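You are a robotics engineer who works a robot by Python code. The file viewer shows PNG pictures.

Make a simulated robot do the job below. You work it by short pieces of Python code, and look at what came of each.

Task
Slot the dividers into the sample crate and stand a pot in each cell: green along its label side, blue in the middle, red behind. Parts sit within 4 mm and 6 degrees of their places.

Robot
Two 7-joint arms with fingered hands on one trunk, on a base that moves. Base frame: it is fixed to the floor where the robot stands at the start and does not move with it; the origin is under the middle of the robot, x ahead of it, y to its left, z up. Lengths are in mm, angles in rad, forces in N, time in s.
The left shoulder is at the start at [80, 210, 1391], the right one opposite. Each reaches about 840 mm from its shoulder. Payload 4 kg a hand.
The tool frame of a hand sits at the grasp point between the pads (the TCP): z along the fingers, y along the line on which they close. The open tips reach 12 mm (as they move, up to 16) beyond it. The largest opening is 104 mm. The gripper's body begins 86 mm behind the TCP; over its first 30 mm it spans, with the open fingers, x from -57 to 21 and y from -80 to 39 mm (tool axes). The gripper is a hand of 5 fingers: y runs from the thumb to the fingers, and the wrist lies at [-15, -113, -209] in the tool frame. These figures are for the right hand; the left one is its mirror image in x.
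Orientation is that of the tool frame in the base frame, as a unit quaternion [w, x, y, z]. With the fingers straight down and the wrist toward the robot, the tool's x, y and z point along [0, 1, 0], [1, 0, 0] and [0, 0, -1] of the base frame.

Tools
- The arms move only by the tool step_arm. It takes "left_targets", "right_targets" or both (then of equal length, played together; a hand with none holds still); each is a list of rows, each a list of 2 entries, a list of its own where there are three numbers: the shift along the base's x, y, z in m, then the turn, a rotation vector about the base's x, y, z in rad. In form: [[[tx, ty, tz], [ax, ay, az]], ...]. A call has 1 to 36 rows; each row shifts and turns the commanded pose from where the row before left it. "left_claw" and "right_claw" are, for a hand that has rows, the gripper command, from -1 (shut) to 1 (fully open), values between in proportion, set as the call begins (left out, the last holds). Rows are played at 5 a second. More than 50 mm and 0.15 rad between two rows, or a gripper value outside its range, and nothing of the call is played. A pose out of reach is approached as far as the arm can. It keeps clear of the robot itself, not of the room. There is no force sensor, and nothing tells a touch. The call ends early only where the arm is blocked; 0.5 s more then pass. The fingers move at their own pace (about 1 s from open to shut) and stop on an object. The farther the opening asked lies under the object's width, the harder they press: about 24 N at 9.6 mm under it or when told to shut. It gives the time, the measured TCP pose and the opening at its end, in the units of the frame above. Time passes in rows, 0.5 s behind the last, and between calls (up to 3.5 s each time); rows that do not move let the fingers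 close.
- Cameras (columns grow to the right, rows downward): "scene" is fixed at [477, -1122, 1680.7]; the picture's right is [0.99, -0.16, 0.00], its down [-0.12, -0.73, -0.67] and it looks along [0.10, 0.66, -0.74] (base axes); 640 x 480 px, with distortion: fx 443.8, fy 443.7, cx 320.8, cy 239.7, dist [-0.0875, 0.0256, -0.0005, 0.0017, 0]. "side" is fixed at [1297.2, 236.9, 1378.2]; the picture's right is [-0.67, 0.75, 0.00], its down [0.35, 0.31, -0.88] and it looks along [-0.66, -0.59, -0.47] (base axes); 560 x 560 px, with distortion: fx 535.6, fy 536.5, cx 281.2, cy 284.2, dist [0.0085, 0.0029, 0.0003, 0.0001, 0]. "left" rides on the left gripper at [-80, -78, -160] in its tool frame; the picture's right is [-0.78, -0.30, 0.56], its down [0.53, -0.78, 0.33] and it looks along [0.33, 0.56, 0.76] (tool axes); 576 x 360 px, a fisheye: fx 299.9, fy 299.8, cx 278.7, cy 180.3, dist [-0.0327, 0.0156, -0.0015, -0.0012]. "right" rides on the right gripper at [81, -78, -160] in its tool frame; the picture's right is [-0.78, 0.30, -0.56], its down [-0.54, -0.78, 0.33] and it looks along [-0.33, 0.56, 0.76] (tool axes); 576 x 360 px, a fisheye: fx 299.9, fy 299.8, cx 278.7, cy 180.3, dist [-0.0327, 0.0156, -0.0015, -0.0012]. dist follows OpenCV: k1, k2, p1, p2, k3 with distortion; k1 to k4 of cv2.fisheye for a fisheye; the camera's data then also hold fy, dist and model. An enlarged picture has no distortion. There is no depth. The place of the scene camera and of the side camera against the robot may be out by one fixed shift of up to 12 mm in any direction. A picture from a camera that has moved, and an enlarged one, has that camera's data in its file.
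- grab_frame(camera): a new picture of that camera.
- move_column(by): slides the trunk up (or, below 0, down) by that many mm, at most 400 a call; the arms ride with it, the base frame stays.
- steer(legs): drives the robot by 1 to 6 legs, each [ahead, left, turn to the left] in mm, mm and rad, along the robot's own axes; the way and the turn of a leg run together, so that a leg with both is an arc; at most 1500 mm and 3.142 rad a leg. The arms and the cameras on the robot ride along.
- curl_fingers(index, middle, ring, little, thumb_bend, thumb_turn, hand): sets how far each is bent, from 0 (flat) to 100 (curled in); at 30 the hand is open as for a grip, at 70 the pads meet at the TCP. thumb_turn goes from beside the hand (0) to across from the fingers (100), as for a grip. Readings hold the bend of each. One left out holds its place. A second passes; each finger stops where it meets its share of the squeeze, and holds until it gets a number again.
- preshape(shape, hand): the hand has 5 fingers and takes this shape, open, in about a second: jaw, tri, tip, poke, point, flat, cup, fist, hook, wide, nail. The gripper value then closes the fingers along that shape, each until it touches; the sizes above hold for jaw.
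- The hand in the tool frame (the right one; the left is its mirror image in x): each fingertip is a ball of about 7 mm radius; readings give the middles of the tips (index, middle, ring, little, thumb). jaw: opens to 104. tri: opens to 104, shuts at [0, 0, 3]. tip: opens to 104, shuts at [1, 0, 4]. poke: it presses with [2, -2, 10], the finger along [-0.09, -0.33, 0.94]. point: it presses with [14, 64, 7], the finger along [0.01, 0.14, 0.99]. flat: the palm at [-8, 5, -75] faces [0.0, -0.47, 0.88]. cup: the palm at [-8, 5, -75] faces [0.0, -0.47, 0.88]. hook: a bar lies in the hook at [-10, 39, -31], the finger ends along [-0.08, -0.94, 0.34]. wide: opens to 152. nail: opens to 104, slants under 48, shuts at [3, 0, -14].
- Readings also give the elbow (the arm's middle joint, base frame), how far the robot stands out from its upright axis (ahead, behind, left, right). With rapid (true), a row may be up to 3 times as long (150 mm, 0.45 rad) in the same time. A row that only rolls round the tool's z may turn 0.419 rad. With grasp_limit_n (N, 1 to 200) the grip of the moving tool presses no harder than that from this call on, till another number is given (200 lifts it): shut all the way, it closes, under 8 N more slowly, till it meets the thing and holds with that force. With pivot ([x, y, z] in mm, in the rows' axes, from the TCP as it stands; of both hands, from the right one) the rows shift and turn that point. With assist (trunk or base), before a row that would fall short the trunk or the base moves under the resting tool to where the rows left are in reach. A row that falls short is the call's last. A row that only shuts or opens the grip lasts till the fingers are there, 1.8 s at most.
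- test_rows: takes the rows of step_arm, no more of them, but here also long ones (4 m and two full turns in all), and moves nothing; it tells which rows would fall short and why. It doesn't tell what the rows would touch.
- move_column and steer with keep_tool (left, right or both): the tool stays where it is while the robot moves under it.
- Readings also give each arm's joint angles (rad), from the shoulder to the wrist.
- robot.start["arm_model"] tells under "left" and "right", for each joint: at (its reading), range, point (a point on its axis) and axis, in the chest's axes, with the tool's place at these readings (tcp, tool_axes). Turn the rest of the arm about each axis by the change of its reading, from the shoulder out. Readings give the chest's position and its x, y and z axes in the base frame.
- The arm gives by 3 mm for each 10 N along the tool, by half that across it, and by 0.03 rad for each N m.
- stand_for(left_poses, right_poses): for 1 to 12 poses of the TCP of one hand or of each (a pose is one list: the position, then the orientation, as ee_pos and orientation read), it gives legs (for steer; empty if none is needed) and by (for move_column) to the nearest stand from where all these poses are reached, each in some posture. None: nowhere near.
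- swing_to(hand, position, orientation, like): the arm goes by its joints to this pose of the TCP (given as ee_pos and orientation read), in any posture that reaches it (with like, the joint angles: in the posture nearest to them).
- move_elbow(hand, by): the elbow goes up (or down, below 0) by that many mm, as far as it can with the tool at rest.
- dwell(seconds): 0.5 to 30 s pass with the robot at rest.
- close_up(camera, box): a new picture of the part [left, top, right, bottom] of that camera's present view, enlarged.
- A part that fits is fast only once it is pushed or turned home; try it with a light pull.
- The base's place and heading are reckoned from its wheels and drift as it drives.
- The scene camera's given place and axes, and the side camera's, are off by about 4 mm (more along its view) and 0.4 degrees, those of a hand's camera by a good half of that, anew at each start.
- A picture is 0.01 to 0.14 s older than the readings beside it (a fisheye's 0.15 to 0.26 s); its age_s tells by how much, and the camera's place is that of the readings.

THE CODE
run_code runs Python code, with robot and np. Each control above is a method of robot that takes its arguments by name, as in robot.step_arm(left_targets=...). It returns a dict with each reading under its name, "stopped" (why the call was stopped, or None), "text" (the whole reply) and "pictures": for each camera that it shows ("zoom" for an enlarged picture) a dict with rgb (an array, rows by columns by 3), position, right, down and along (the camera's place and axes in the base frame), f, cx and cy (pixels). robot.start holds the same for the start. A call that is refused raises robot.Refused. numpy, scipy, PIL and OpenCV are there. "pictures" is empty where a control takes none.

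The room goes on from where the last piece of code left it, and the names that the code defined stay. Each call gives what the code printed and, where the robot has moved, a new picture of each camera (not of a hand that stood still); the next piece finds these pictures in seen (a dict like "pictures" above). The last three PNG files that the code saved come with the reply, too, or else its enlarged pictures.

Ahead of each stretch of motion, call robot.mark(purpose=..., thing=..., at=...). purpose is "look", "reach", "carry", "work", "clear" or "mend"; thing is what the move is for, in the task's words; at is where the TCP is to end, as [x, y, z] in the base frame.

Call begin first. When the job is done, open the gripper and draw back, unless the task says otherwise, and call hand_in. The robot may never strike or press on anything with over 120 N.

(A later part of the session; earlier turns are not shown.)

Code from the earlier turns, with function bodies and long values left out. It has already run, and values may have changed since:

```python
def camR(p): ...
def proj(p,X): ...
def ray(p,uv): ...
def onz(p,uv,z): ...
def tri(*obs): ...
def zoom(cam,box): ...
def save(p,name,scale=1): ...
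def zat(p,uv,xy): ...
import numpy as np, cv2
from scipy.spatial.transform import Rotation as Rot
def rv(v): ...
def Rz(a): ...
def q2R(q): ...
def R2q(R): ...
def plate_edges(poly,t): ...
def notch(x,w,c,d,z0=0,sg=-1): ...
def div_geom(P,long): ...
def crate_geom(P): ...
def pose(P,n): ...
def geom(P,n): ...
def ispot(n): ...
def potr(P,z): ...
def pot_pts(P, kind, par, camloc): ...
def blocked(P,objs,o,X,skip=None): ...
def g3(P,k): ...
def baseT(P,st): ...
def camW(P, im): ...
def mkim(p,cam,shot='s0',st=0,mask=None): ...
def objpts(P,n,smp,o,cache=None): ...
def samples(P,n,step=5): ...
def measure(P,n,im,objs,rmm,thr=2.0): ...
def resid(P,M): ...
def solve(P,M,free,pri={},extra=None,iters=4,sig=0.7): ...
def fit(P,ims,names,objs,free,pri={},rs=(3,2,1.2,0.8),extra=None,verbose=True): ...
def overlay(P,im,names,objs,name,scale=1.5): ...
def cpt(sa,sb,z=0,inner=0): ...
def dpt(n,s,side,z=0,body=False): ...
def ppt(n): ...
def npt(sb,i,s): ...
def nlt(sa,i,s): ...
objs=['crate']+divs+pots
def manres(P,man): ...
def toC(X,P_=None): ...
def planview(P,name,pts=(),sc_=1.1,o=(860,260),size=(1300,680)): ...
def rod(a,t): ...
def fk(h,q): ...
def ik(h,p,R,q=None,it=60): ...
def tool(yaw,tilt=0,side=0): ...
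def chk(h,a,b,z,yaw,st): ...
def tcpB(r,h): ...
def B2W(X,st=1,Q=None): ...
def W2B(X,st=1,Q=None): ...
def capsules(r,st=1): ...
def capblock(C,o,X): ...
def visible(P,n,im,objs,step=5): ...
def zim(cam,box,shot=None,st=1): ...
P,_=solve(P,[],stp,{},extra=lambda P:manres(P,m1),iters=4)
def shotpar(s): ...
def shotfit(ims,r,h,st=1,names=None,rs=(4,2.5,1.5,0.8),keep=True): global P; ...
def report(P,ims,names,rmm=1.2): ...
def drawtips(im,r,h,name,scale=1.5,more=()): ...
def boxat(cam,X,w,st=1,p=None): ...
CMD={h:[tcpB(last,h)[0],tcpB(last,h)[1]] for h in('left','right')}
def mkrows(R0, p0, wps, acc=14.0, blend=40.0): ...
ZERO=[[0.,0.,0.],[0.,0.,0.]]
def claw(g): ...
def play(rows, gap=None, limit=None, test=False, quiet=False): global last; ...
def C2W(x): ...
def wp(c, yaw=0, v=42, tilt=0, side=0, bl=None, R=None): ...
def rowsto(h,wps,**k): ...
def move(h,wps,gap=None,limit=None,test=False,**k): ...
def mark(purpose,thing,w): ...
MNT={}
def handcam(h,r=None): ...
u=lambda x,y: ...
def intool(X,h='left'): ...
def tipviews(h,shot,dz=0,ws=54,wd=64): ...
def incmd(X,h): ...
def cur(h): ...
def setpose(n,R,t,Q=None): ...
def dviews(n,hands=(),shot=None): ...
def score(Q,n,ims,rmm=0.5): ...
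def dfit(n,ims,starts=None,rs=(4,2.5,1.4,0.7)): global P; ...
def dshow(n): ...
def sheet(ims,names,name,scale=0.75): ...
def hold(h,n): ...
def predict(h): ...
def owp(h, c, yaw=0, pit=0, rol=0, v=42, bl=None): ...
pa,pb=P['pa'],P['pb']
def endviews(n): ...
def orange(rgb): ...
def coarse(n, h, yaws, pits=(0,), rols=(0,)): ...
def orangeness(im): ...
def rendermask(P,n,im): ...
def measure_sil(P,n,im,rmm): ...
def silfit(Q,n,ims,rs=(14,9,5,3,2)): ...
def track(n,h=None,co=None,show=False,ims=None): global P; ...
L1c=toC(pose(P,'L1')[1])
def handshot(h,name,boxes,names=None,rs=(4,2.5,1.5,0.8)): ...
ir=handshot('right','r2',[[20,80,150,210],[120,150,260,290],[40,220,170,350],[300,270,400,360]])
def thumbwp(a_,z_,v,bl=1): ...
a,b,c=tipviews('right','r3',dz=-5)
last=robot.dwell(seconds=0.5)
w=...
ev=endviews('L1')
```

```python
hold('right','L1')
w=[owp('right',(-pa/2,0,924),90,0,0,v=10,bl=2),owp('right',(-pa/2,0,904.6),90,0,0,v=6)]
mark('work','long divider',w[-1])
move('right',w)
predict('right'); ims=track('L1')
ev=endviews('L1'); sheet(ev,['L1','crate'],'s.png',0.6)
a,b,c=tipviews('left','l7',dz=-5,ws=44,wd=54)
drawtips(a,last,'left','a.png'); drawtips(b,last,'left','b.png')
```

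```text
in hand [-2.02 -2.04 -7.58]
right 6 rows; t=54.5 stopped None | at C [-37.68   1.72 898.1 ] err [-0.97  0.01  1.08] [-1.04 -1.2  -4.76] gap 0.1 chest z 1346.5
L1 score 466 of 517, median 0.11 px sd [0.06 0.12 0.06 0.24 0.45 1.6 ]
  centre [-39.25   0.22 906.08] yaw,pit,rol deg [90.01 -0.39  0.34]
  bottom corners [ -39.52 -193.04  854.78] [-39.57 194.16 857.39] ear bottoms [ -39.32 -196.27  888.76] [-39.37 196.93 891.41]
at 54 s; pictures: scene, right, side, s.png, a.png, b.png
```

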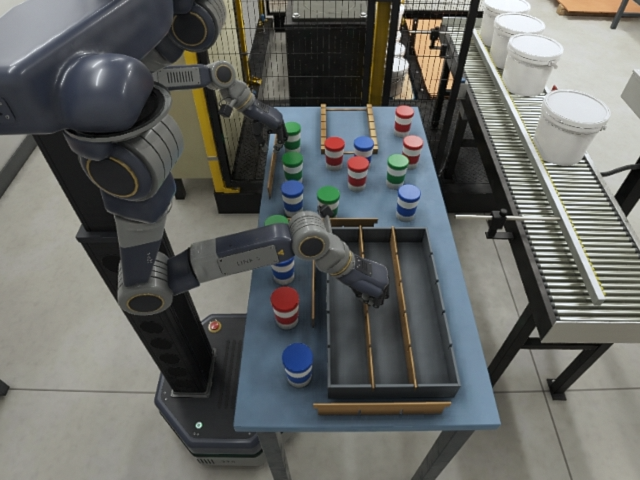

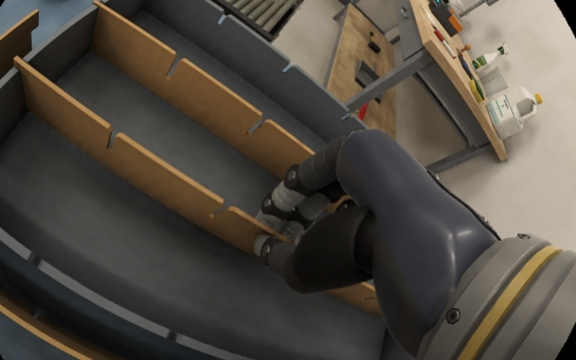

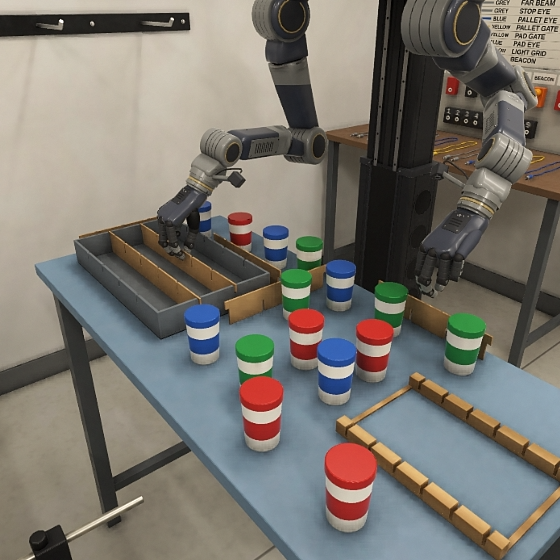

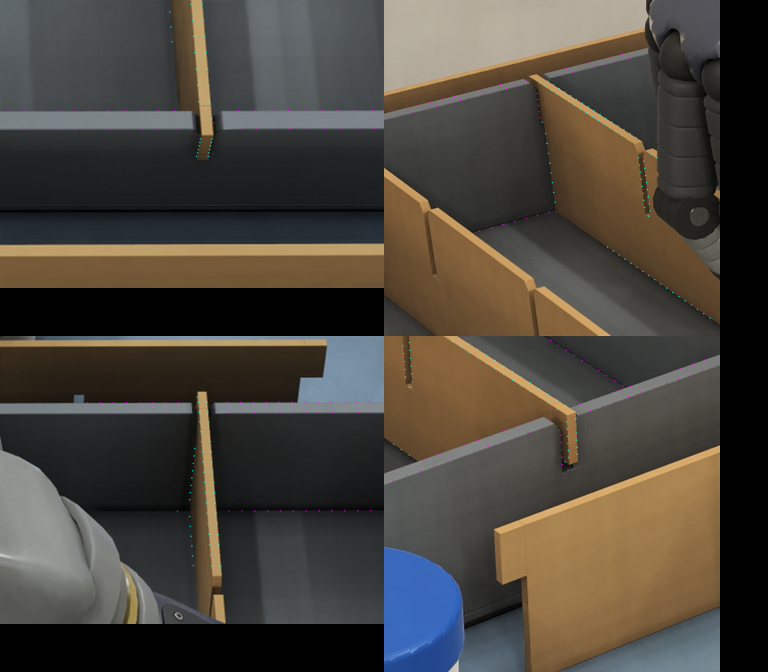

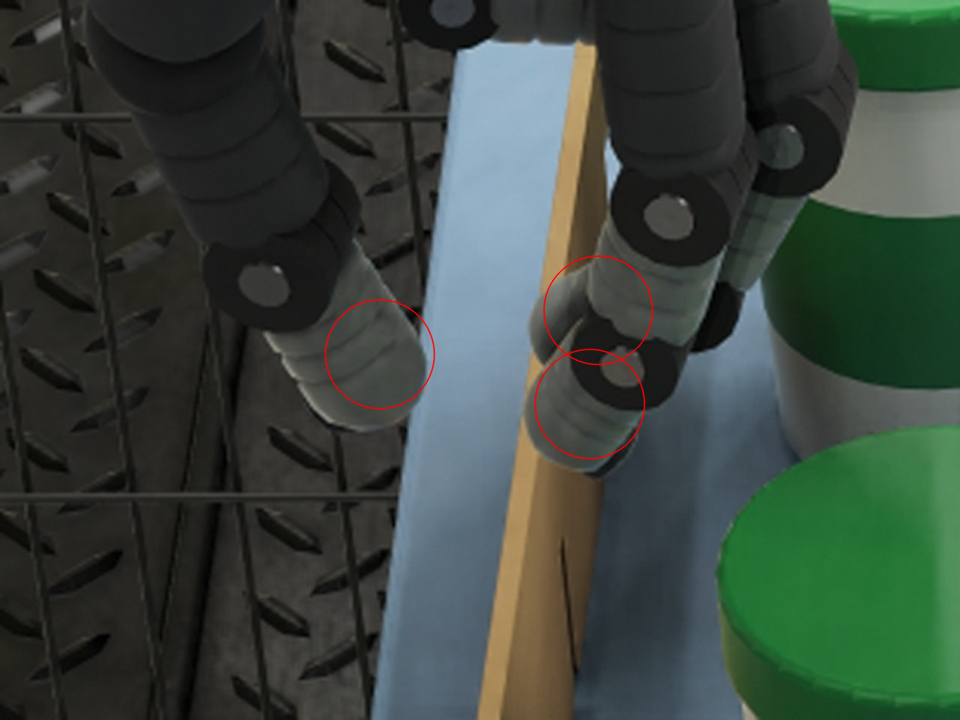

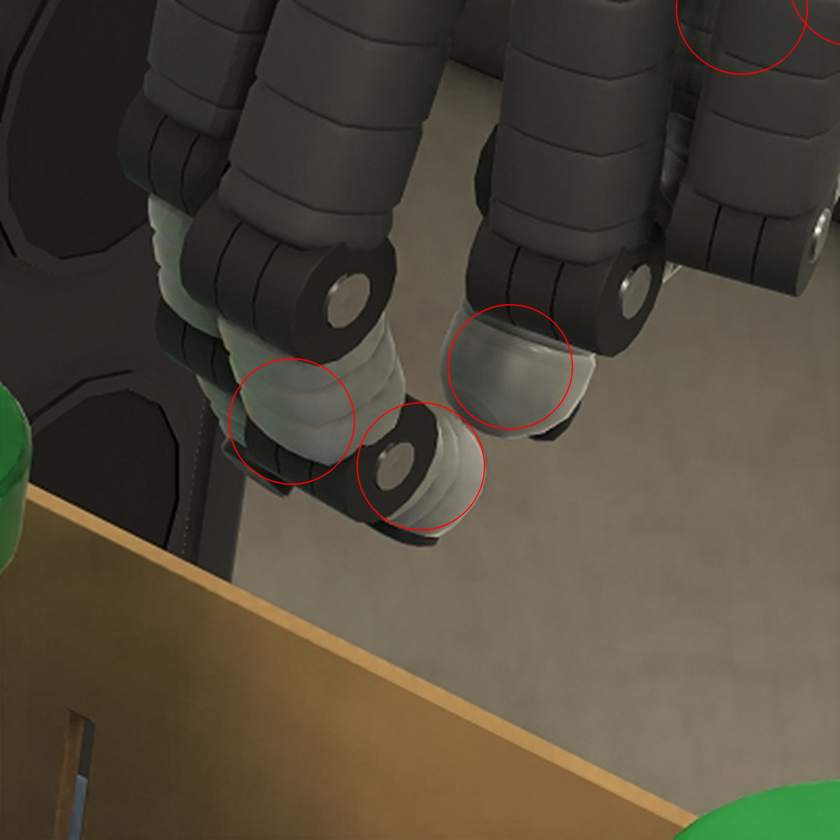

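```python
ca,cb=camW(P,a),camW(P,b); T={}
for n,obs in dict(thumb=[(ca,u(361,366)),(cb,u(515,362))],middle=[(ca,u(587,322)),(cb,u(418,470))]).items():
    Xw,e=tri(*obs); T[n]=incmd(Xw,'left'); print(n,toC(Xw),'in cmd tool',T[n],np.round(e,2))
off=(T['thumb']+T['middle'])/2-(np.array(last['left_fingertips'][4])+last['left_fingertips'][1])/2; print('offset',off,last['left_fingertips'])
def onx(c,uv,x,h='left'):
    o,v=ray(c,uv); o2=incmd(o,h)-off; v2=incmd(o+v,h)-off-o2; return o2+v2*(x-o2[0])/v2[0]
for n,c_,uv,x in (('idx PIP',ca,(668,216),-19),('idx DIP',ca,(620,367),-17),('mid PIP',ca,(781,147),1),('mid PIP',cb,(349,300),18),('mid DIP',cb,(395,466),16.5),('thumb IP',ca,(264,285),-10),('thumb MCP',ca,(180,20),-6),('ring PIP',cb,(635,290),36),('ring DIP',ca,(453,8),19),('little PIP',cb,(820,235),51)):
    print(n,onx(c_,u(*uv),x))
```

```text
thumb [-287.48  471.17  933.68] in cmd tool [ -3.18 -19.93   1.32] [0.17 0.17]
middle [-258.8   479.92  933.69] in cmd tool [6.07 8.59 1.31] [0.14 0.14]
offset [-2.46 -5.17 -1.38] [[-8.9, 13.4, 4.4], [8.4, 13.2, 2.5], [25.0, -6.9, -54.1], [37.2, -7.7, -62.0], [-0.6, -14.2, 2.9]]
idx PIP [-19.    29.   -33.96]
idx DIP [-17.    20.97  -9.45]
mid PIP [  1.    41.39 -30.08]
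mid PIP [ 18.    44.83 -32.43]
mid DIP [16.5  29.95 -6.71]
thumb IP [-10.   -24.12 -16.48]
thumb MCP [ -6.   -31.1  -53.27]
ring PIP [ 36.    20.57 -33.35]
ring DIP [ 19.    -0.98 -37.97]
little PIP [ 51.    11.92 -43.34]
at 54 s; pictures: none, as the robot has not moved
```

```python
def curR(h): return Rz(-P['crate.yaw'])@baseT(P,1)[0]@CMD[h][0]
Scc=toC(pose(P,'Sc')[1]); print(Scc)
c0=cur('right')
wr=[wp(c0+[0,0,40],R=curR('right'),v=18,bl=20),wp((-28,-190,985),-75,tilt=6,bl=40),wp((Scc[0]+1,Scc[1]-0.5,930),-90,tilt=6,v=25)]
rr=[ZERO]*2+rowsto('right',wr)
wl=[wp((-266.1,473.6,915),-1.07,v=8,bl=3),wp((-266.1,473.6,893.8),-1.07,v=7)]
rl=rowsto('left',wl); rl=[ZERO]*(len(rr)-len(rl))+rl
play({'left':rl,'right':rr},test=True)
```

```text
[ -24.44 -228.94  899.8 ]
18 rows: every row is in reach
left fingertips at the last pose, as now bent (base frame): [[514.0, -128.0, 891.0], [516.0, -111.0, 892.0], [499.0, -91.0, 950.0], [500.0, -79.0, 957.0], [488.0, -114.0, 892.0]]
right fingertips at the last pose, as now bent (base frame): [[644.0, -854.0, 927.0], [626.0, -852.0, 926.0], [612.0, -844.0, 985.0], [601.0, -842.0, 992.0], [640.0, -842.0, 929.0]]
at 54 s; pictures: scene, side
```

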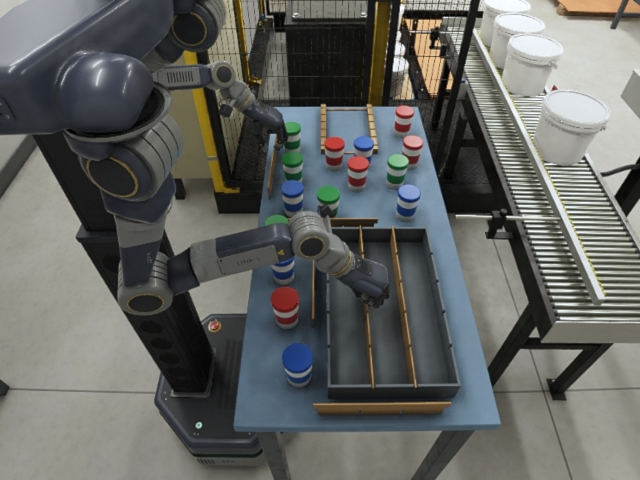

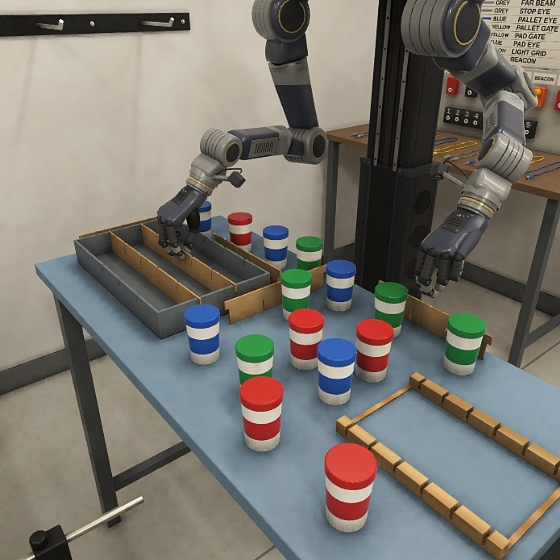

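```python
mark('reach','short dividers',wr[-1])
play({'left':rl,'right':rr},{'right':11})
robot.mark(purpose='reach',thing='short divider',at=[round(float(x),1) for x in CMD['left'][1]])
last=robot.curl_fingers(index=72.5,middle=71.6,thumb_bend=72,hand='left')
print(last['left_fingertips'],last['left_bend'],last['right_joint angles'],toC(B2W(last['right_elbow'])))
ims=track('L1')
ims=track('Sd',show=True)
a,b,c=tipviews('right','r4',dz=-5,ws=60,wd=50)
drawtips(a,last,'right','a.png'); drawtips(b,last,'right','b.png')
```

```text
left 18 rows; t=59.4 stopped None | at C [-268.68  473.35  895.1 ] err [-2.59  0.14  1.3 ] [-3.06 -2.58  3.02] gap 11.7 chest z 1345.6
right 18 rows; t=59.4 stopped None | at C [ -25.11 -228.96  930.1 ] err [-1.57  0.73  0.1 ] [-3.91  6.48 -3.15] gap 11.6 chest z 1345.6
[[-7.0, 4.0, 2.3], [11.1, 5.2, 1.7], [25.0, -6.9, -54.1], [37.2, -7.7, -62.0], [-1.0, -7.8, 3.2]] [71.0, 71.0, 95.0, 96.0, 69.0, 100.0] [0.419, 0.258, -0.29, 1.595, -0.475, -1.749, 1.332] [-318.69 -108.35 1048.7 ]
L1 score 382 of 404, median 0.07 px sd [0.14 0.19 0.12 0.35 0.54 4.01]
  centre [-39.29   0.7  904.67] yaw,pit,rol deg [90.    0.01  0.05]
  bottom corners [ -39.33 -192.91  854.69] [-39.34 194.3  854.65] ear bottoms [ -39.3  -195.91  888.69] [-39.31 197.3  888.65]
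Sd score 226 of 269, median 0.23 px sd [0.09 0.09 0.13 0.95 1.51 2.3 ]
  centre [-273.21  471.49  900.52] yaw,pit,rol deg [89.42 -0.26 -3.38]
  bottom corners [-271.44  355.82  850.09] [-269.08  587.55  851.14] ear bottoms [-273.48  352.68  884.01] [-271.06  590.42  885.09]
at 61 s; pictures: scene, right, left, side, s.png, a.png, b.png
```

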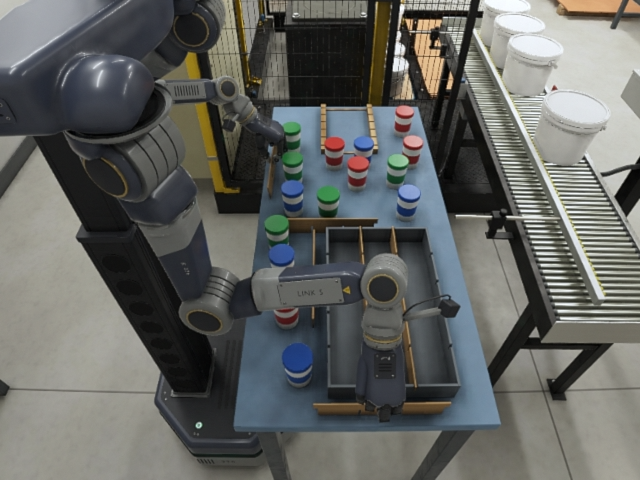

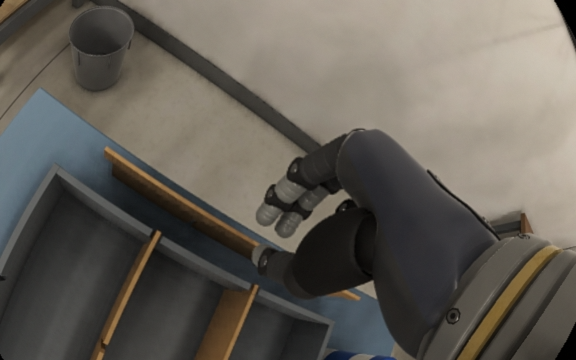

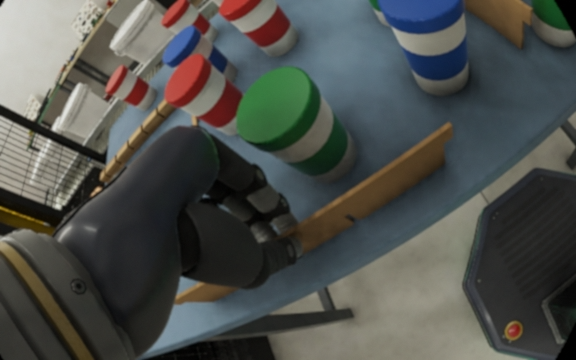

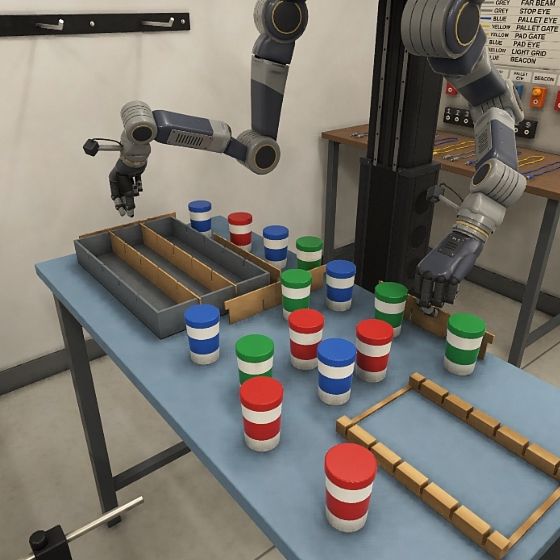

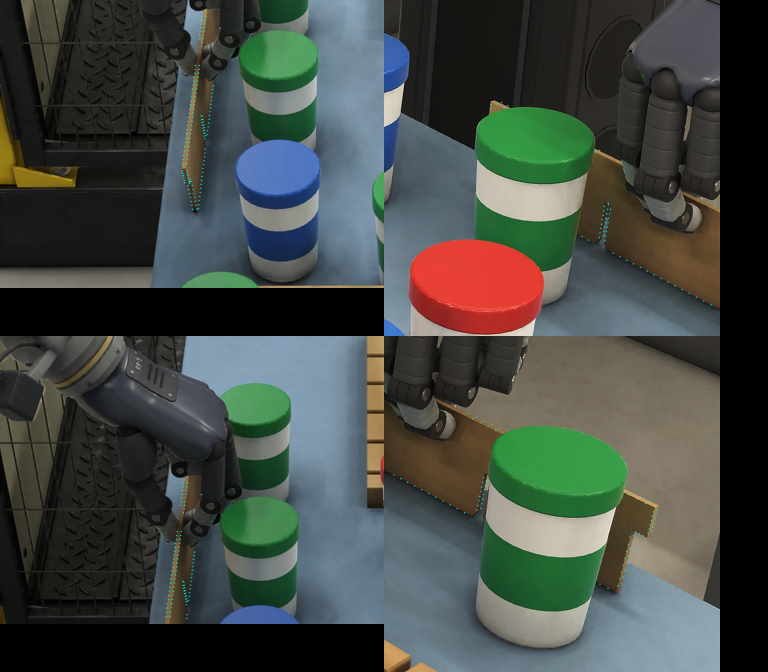

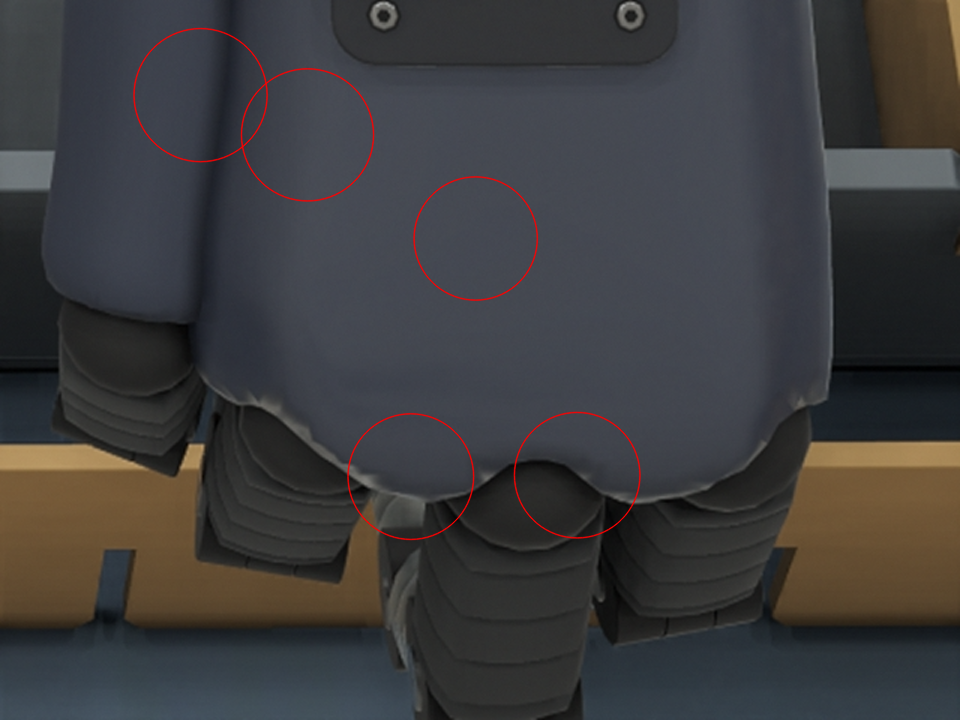

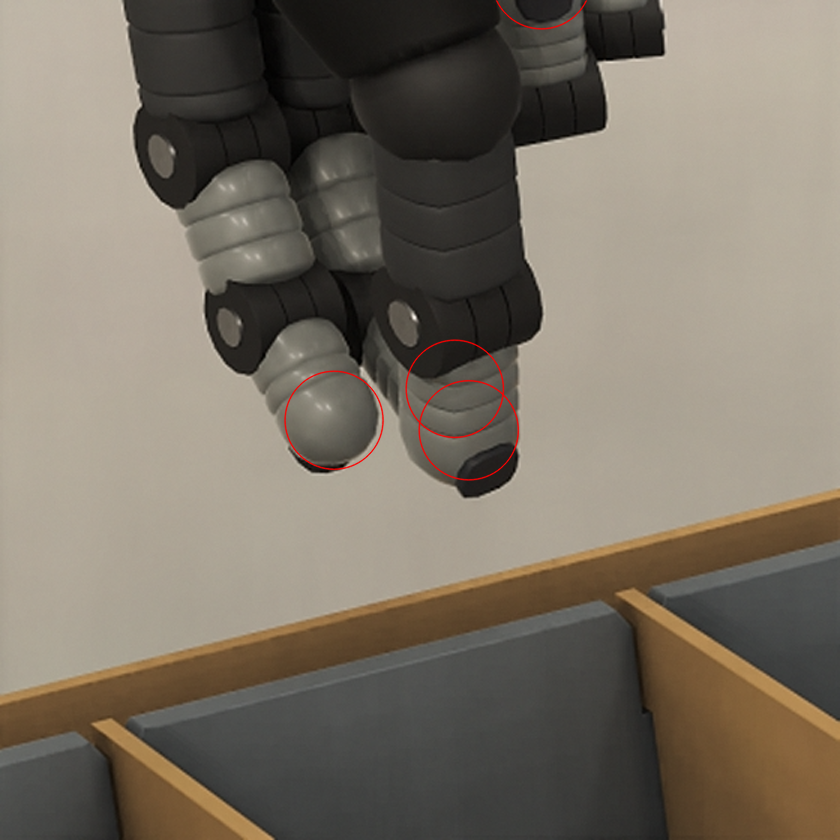

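```python
def camfit(Q,ims,names,coarse_rs=(8,5,3,2),rs=(1.2,0.7)):
    s=ims[0]['shot']; fr=shotpar(s); pr={k:(Q.get(k,0),2.5 if '.t' in k else 0.007) for k in fr}
    names=[n for n in names if any(visible(Q,n,im,[n]) is not None for im in ims)]
    for r in coarse_rs:
        M=[m for im in ims for n in names if n[0] in 'LS' for m in [measure_sil(Q,n,im,r)] if m is not None]
        M+=[m for im in ims for n in names if ispot(n) for m in [measure(Q,n,im,objs,min(r,5),thr=4)] if m is not None]
        Q,_=solve(Q,M,fr,pr,iters=3,sig=max(r*0.8,1))
    Q,sd_,M=fit(Q,ims,names,objs,fr,pr,rs=rs)
    return Q,np.array([sd_[k] for k in fr])*[1,1,1,1e3,1e3,1e3]
def camtcp(Q,im,h,cmd):
    c=camW(Q,im); Rt=camR(c).T@MNT[h][0]; tt=c['position']-Rt@MNT[h][1]
    return cmd[0].T@(W2B(tt)-cmd[1]),Rot.from_matrix((baseT(P,1)[0]@cmd[0]).T@Rt).as_rotvec()*1000
Q=dict(P); setpose('L1',Rz(P['crate.yaw']+np.radians(89.99)),C2W(L1c),Q)
for k in shotpar(''): Q['r2'+k]=P['r1'+k] if k[1]=='t' else 0
Q,s_=camfit(Q,ir,['crate','L1','L2','Sc']); w_=wp((146,-14,932),0,tilt=14)
print('r2',s_,camtcp(Q,ir[0],'right',(w_[1],w_[0])))
ir4=[zim('right',bx,'r4') for bx in [[85,130,215,260],[30,150,150,270],[170,230,300,360],[280,270,380,360],[70,240,190,360]]]
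for k in shotpar(''): P['r4'+k]=Q['r2'+k] if k[1]=='t' else 0
P,s_=camfit(P,ir4,['crate','L1','L2','Sc','B3']); print('r4',s_,camtcp(P,ir4[0],'right',CMD['right']))
cb=camW(P,b); o,v=ray(cb,u(331,418)); X0=B2W(CMD['right'][1]+CMD['right'][0]@np.array(last['right_fingertips'][0])); print('index by side cam',incmd(o+v*((X0-o)@v),'right'),last['right_fingertips'])
sheet(ir4,objs,'s.png',0.7)
```

```text
pts 374 median px 0.29 in1px 0.96
r2 [0.26 0.22 0.12 0.98 1.22 0.19] (array([-1.41, -0.27,  1.8 ]), array([-0.28, -0.47, -6.07]))
pts 375 median px 0.2 in1px 0.96
r4 [0.13 0.23 0.1  1.1  0.65 0.26] (array([-1.47,  0.67,  0.6 ]), array([-0.02, -4.27, -2.13]))
index by side cam [ 7.67 11.6   4.32] [[9.2, 12.1, 4.6], [-9.4, 12.4, 4.3], [-25.4, -6.5, -55.1], [-37.3, -8.1, -63.0], [-0.2, -13.6, 3.4]]
at 61 s; pictures: s.png
```

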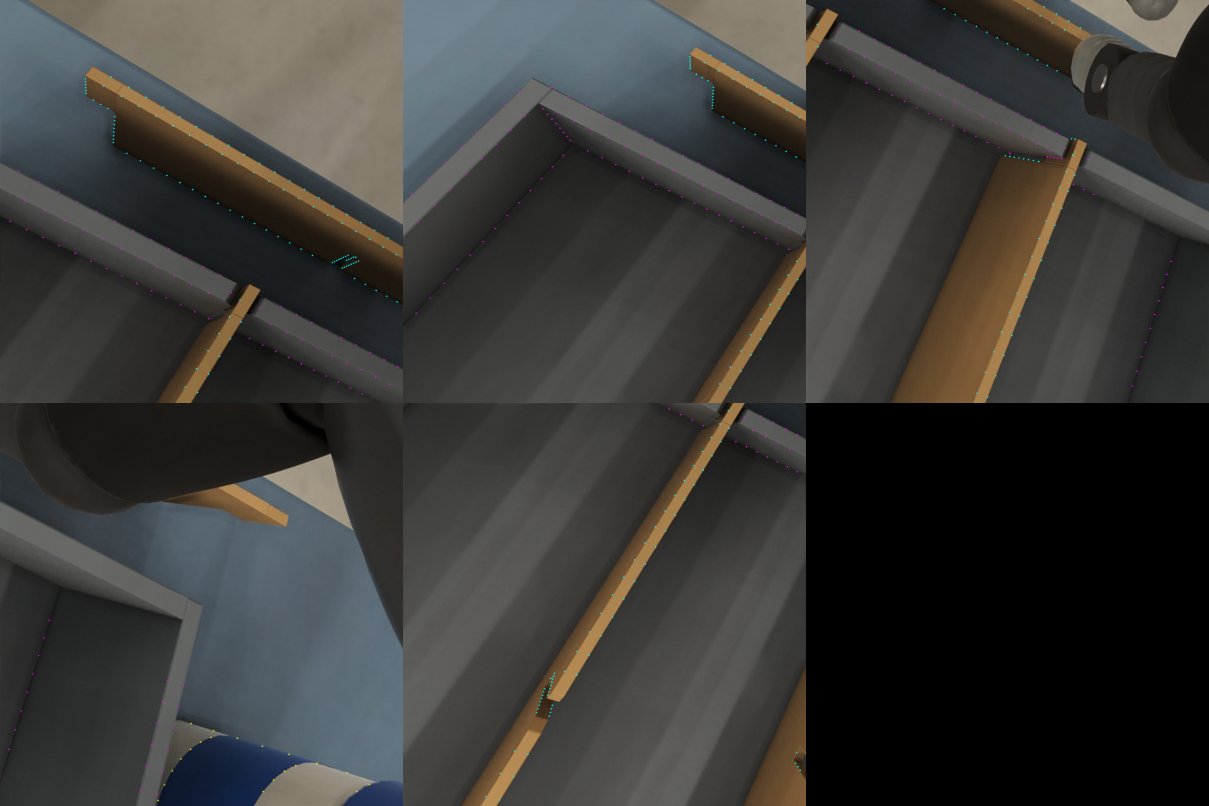

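```python
hold('left','Sd')
wl=[owp('left',(-274,471.5,925),89.4,0,-3,v=15,bl=15),owp('left',(-272,468,1015),88,0,0,v=32,bl=30),owp('left',(0,1.5*pb+10,1010),2,v=40,bl=30),owp('left',(0,1.5*pb,967),0,v=16)]
wr=[wp((Scc[0]+1,Scc[1]-0.8,912),-90,tilt=6,v=9,bl=3),wp((Scc[0]+1,Scc[1]-0.8,894.5),-90,tilt=6,v=6)]
rl=rowsto('left',wl); rr=rowsto('right',wr)
play({'left':rl,'right':rr},test=True)
```

```text
in hand [-2.24 -7.07 -6.72]
19 rows: every row is in reach
left fingertips at the last pose, as now bent (base frame): [[705.0, -519.0, 960.0], [722.0, -523.0, 959.0], [738.0, -517.0, 1017.0], [750.0, -518.0, 1024.0], [712.0, -508.0, 959.0]]
right fingertips at the last pose, as now bent (base frame): [[644.0, -862.0, 889.0], [626.0, -859.0, 889.0], [612.0, -844.0, 950.0], [601.0, -842.0, 957.0], [639.0, -836.0, 893.0]]
at 61 s; pictures: scene, side
```

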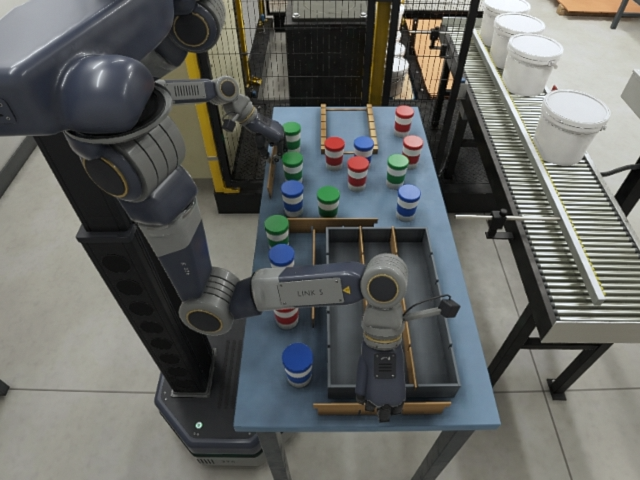

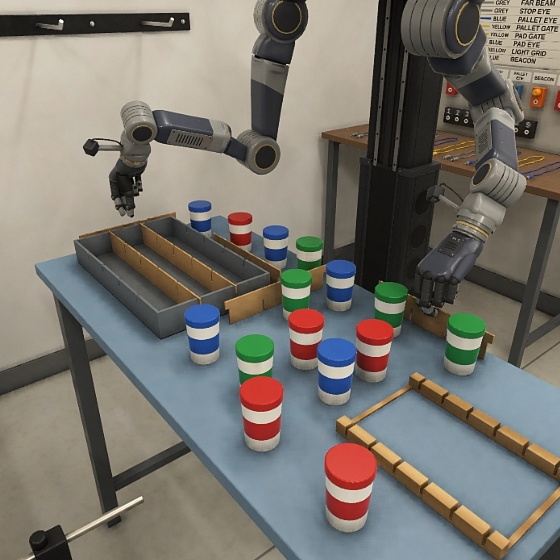

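```python
mark('carry','short divider',wl[-1])
play({'left':rl,'right':rr})
robot.mark(purpose='reach',thing='short divider',at=[round(float(x),1) for x in CMD['right'][1]])
last=robot.curl_fingers(index=72.5,middle=71.6,thumb_bend=72,hand='right')
print(last['left_fingertips'],last['left_bend'],last['right_fingertips'],last['right_bend'])
ims=track('Sc')
predict('left'); ims2=track('Sd',co=8)
sheet(ims+ims2,['Sc','Sd'],'s.png',0.7)
```

```text
left 19 rows; t=65.3 stopped None | at C [  1.57 110.16 962.7 ] err [-0.54  0.28  2.84] [ 0.89 -0.36  0.91] gap 0.1 chest z 1346.4
right 19 rows; t=65.3 stopped None | at C [ -23.81 -230.78  894.3 ] err [-0.53 -0.97 -0.2 ] [-2.07  4.34 -3.25] gap 11.6 chest z 1346.4
[[-7.0, 4.0, 2.3], [9.5, 5.0, 2.1], [25.0, -6.9, -54.1], [37.2, -7.7, -62.0], [0.0, -8.3, 1.3]] [71.0, 71.0, 95.0, 96.0, 69.0, 100.0] [[5.8, 4.6, 2.5], [-12.0, 5.1, 1.6], [-25.4, -6.5, -55.1], [-37.3, -8.1, -63.0], [-0.7, -7.2, 1.9]] [71.0, 71.0, 95.0, 96.0, 70.0, 100.0]
Sc score 136 of 147, median 0.14 px sd [0.09 0.06 0.08 0.7  1.28 3.8 ]
  centre [ -25.37 -228.59  899.8 ] yaw,pit,rol deg [-1.04  0.07  1.05]
  bottom corners [-141.27 -225.57  849.94] [  90.45 -229.79  849.67] ear bottoms [-144.24 -226.13  883.94] [  93.48 -230.46  883.66]
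coarse [ 1.69  1.   -1.5   0.  ]
Sd score 297 of 362, median 0.28 px sd [0.05 0.07 0.04 0.64 0.58 2.47]
  centre [ -0.51 110.86 967.41] yaw,pit,rol deg [-0.78 -1.17  0.92]
  bottom corners [-115.32  113.24  915.06] [116.36 110.07 919.79] ear bottoms [-119.02  112.74  948.99] [118.66 109.49 953.84]
at 66 s; pictures: scene, right, left, side, s.png
```

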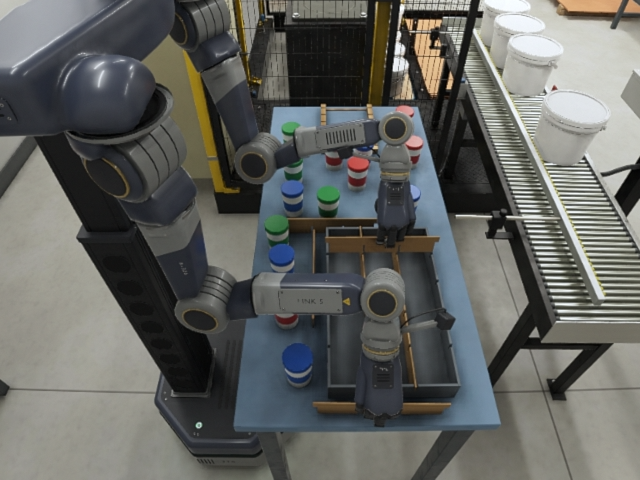

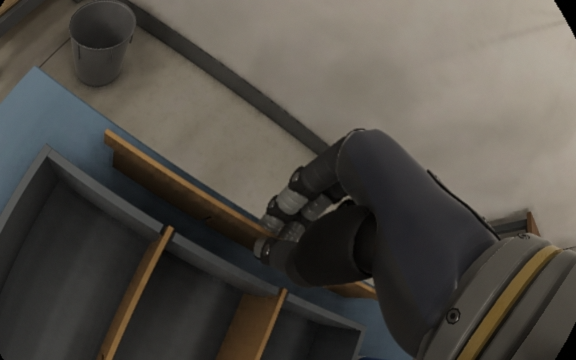

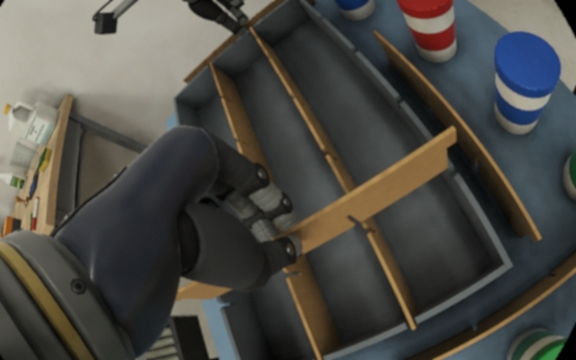

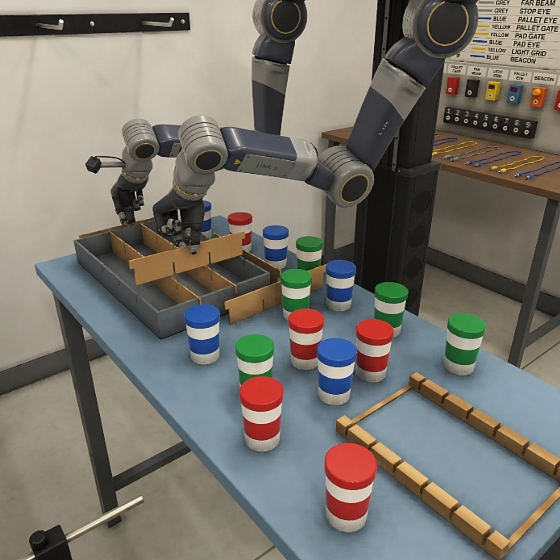

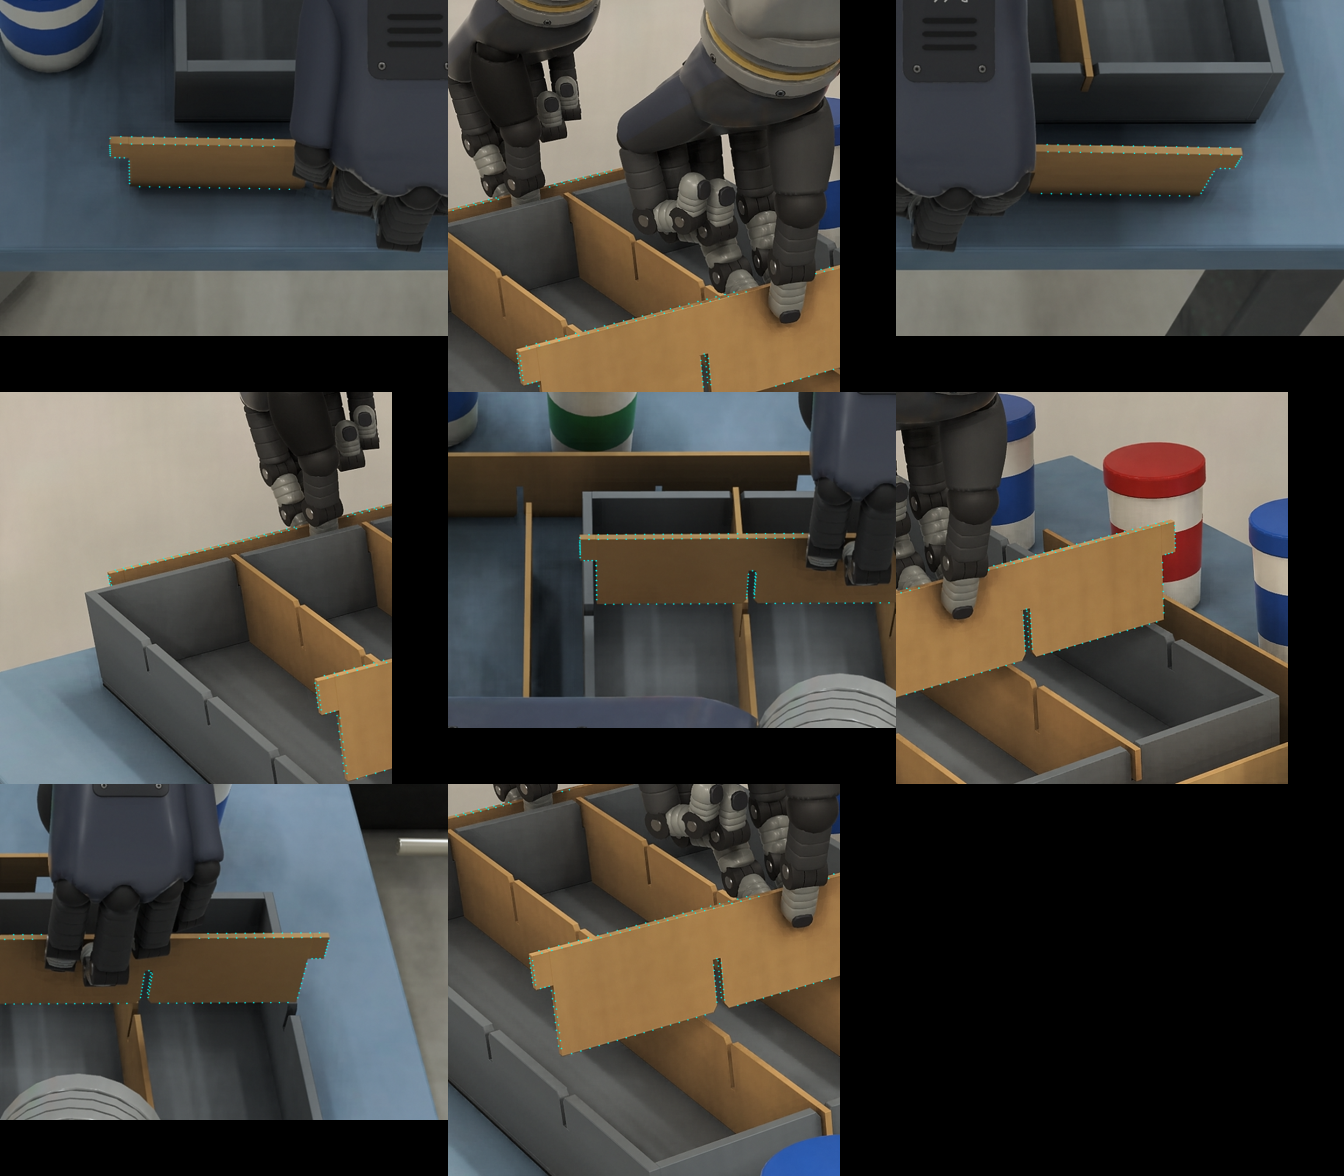

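```python
def dip(h,n,bs,yaw=0):
    hold(h,n); R,t=pose(P,n); sg=-1 if P[n+'.pit']<0 else 1; k=1 if yaw==0 else -1
    # the lower corner goes in first
    w=[owp(h,(sg*k*0.0,bs,958.8),yaw,sg*1,0,v=8,bl=1.5),owp(h,(sg*k*1.05,bs,953.8),yaw,sg*1,0,v=4,bl=1),owp(h,(sg*k*0.2,bs,945),yaw,sg*0.1,0,v=5)]
    mark('carry','short divider',w[-1]); move(h,w); predict(h); return track(n)
def seat(h,n,bs,yaw=0):
    hold(h,n)
    w=[owp(h,(0,bs,926),yaw,0,0,v=9,bl=2),owp(h,(0,bs,904.4),yaw,0,0,v=6)]
    mark('work','short divider',w[-1]); move(h,w); predict(h); return track(n)
ims=dip('left','Sd',1.5*pb+0.3)
sheet(ims,['Sd'],'s.png',0.8)
```

```text
in hand [-2.71 -1.32 -7.47]
left 5 rows; t=67.7 stopped None | at C [  2.73 116.41 940.9 ] err [0.46 0.38 3.48] [ 1.29 -2.66  2.07] gap 0.1 chest z 1344.9
Sd score 268 of 332, median 0.23 px sd [0.05 0.07 0.05 0.65 0.6  2.54]
  centre [  0.87 117.41 945.44] yaw,pit,rol deg [ 0.09  2.12 -0.32]
  bottom corners [-116.78  116.96  899.76] [114.82 117.3  891.18] ear bottoms [-118.52  117.15  933.85] [119.07 117.5  925.05]
at 68 s; pictures: scene, left, side, s.png
```

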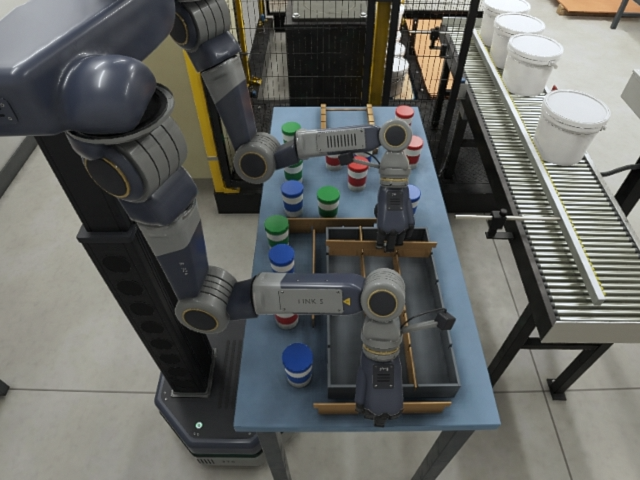

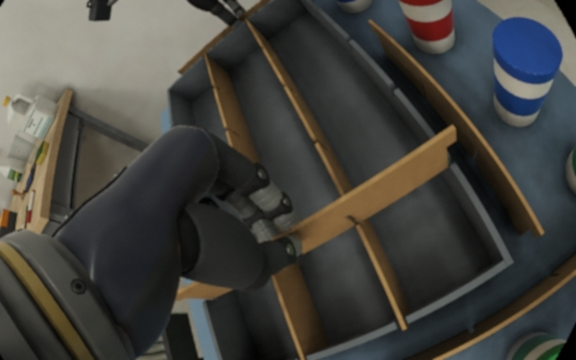

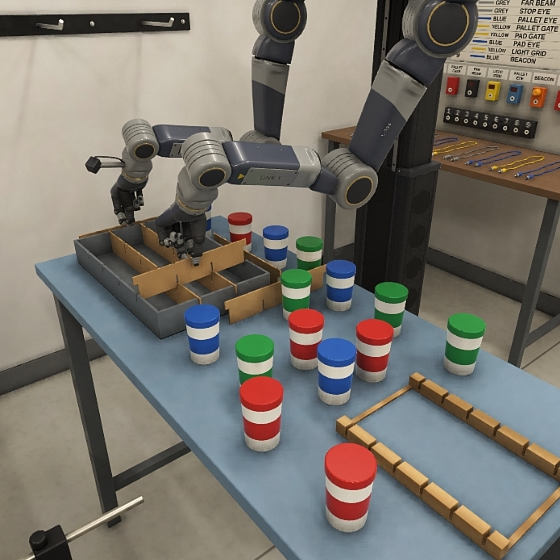

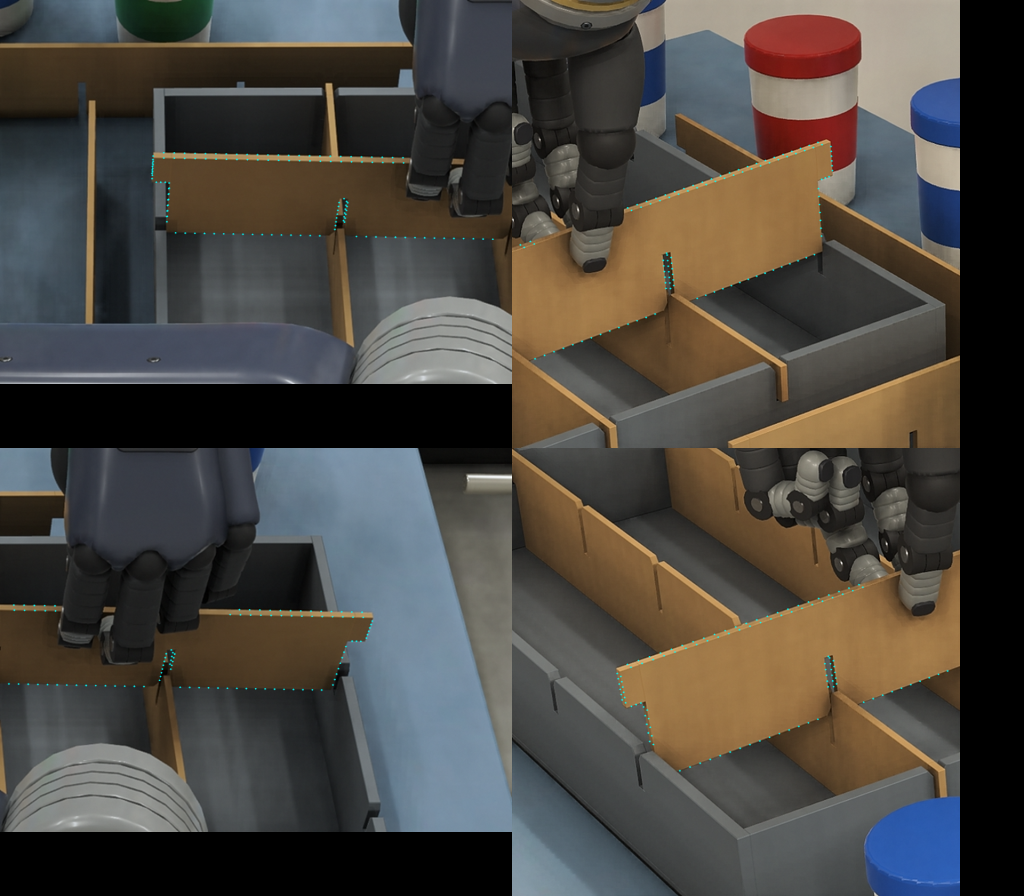

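```python
hold('left','Sd'); bs=1.5*pb+0.3
w=[owp('left',(0,bs,924),0,0,0,v=7)]
mark('work','short divider',w[-1]); move('left',w); predict('left'); ims=track('Sd')
```

```text
in hand [-1.65 -1.8  -7.91]
left 4 rows; t=69.0 stopped None | at C [  0.73 116.91 920.9 ] err [-0.81  1.52  4.87] [ 0.6  -1.24  2.85] gap 0.1 chest z 1346.3
Sd score 219 of 282, median 0.25 px sd [0.06 0.07 0.05 0.66 0.61 2.74]
  centre [  3.79 116.42 936.31] yaw,pit,rol deg [0.28 6.23 1.16]
  bottom corners [-116.83  116.84  899.18] [113.56 117.97 874.05] ear bottoms [-116.12  116.16  933.3 ] [120.23 117.32 907.51]
at 69 s; pictures: scene, left, side, 450_zoom.png, 451_zoom.png, 452_zoom.png
```

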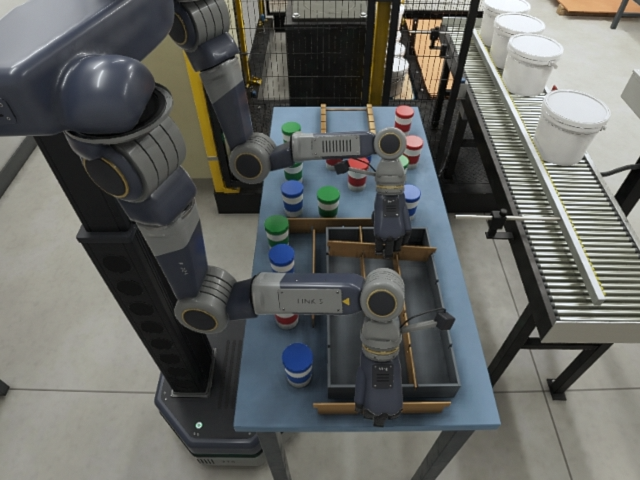

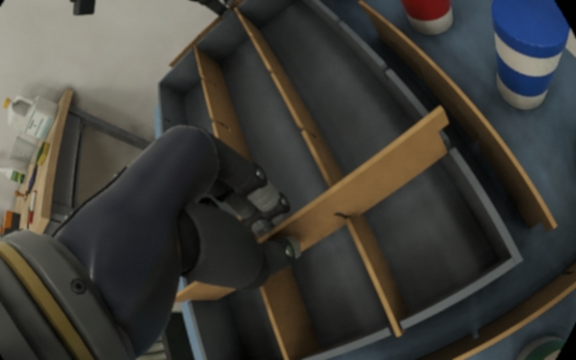

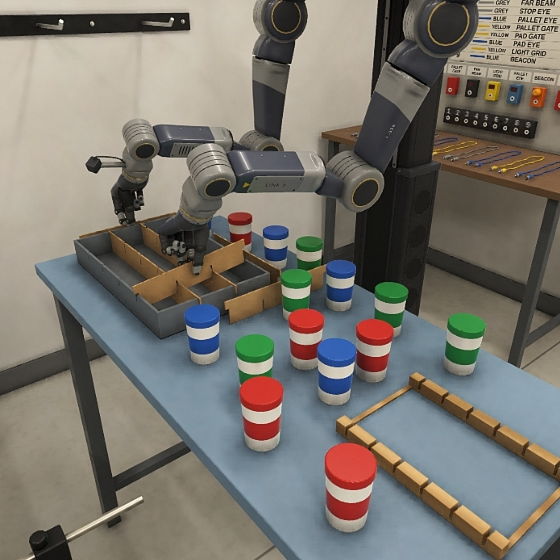

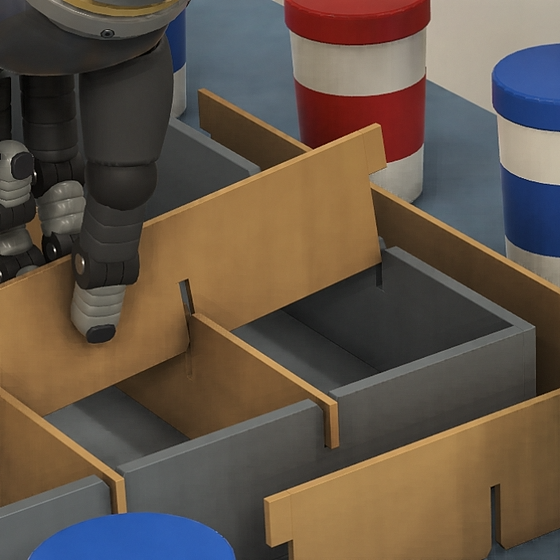

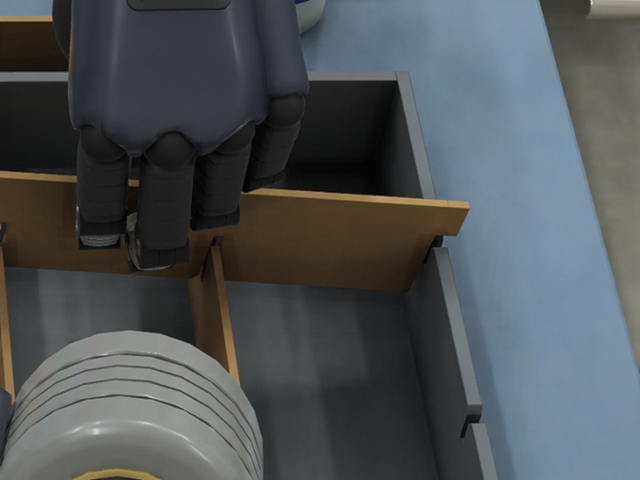

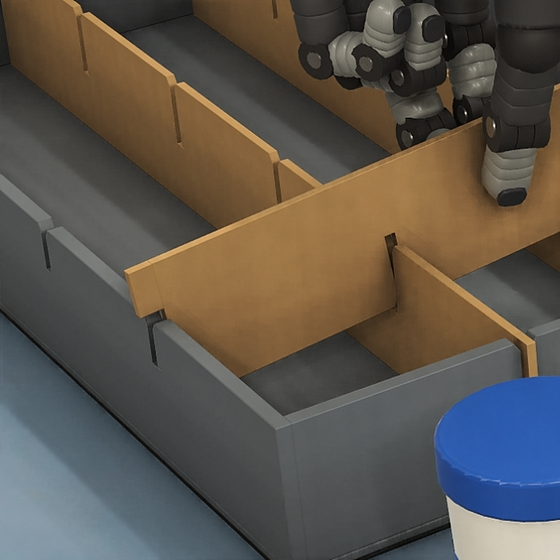

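```python
hold('left','Sd')
w=[owp('left',(0.6,bs,944),0,1.0,0,v=6)]
mark('mend','short divider',w[-1]); move('left',w); predict('left'); ims=track('Sd')
print(last['left_fingertips'],last['left_bend'])
ev=endviews('Sd'); sheet(ev,['Sd','crate'],'s.png',1)
```

```text
in hand [  2.3   -1.86 -20.18]
left 5 rows; t=70.5 stopped None | at C [ -1.05 116.03 926.5 ] err [-1.4   0.59  2.86] [-1.37  8.47 -2.01] gap 0.1 chest z 1345.3
Sd score 229 of 297, median 0.22 px sd [0.06 0.07 0.05 0.62 0.64 2.58]
  centre [  0.29 108.85 940.01] yaw,pit,rol deg [ 5.65 -1.68 18.11]
  bottom corners [-115.12  113.04  889.12] [115.41 135.86 895.9 ] ear bottoms [-118.    102.14  921.33] [118.49 125.55 928.3 ]
[[-3.9, 7.4, 3.4], [12.0, 7.2, 4.4], [25.0, -6.9, -54.1], [37.2, -7.7, -62.0], [0.4, -5.3, -0.2]] [70.0, 69.0, 95.0, 96.0, 68.0, 100.0]
at 70 s; pictures: scene, left, side, s.png
```

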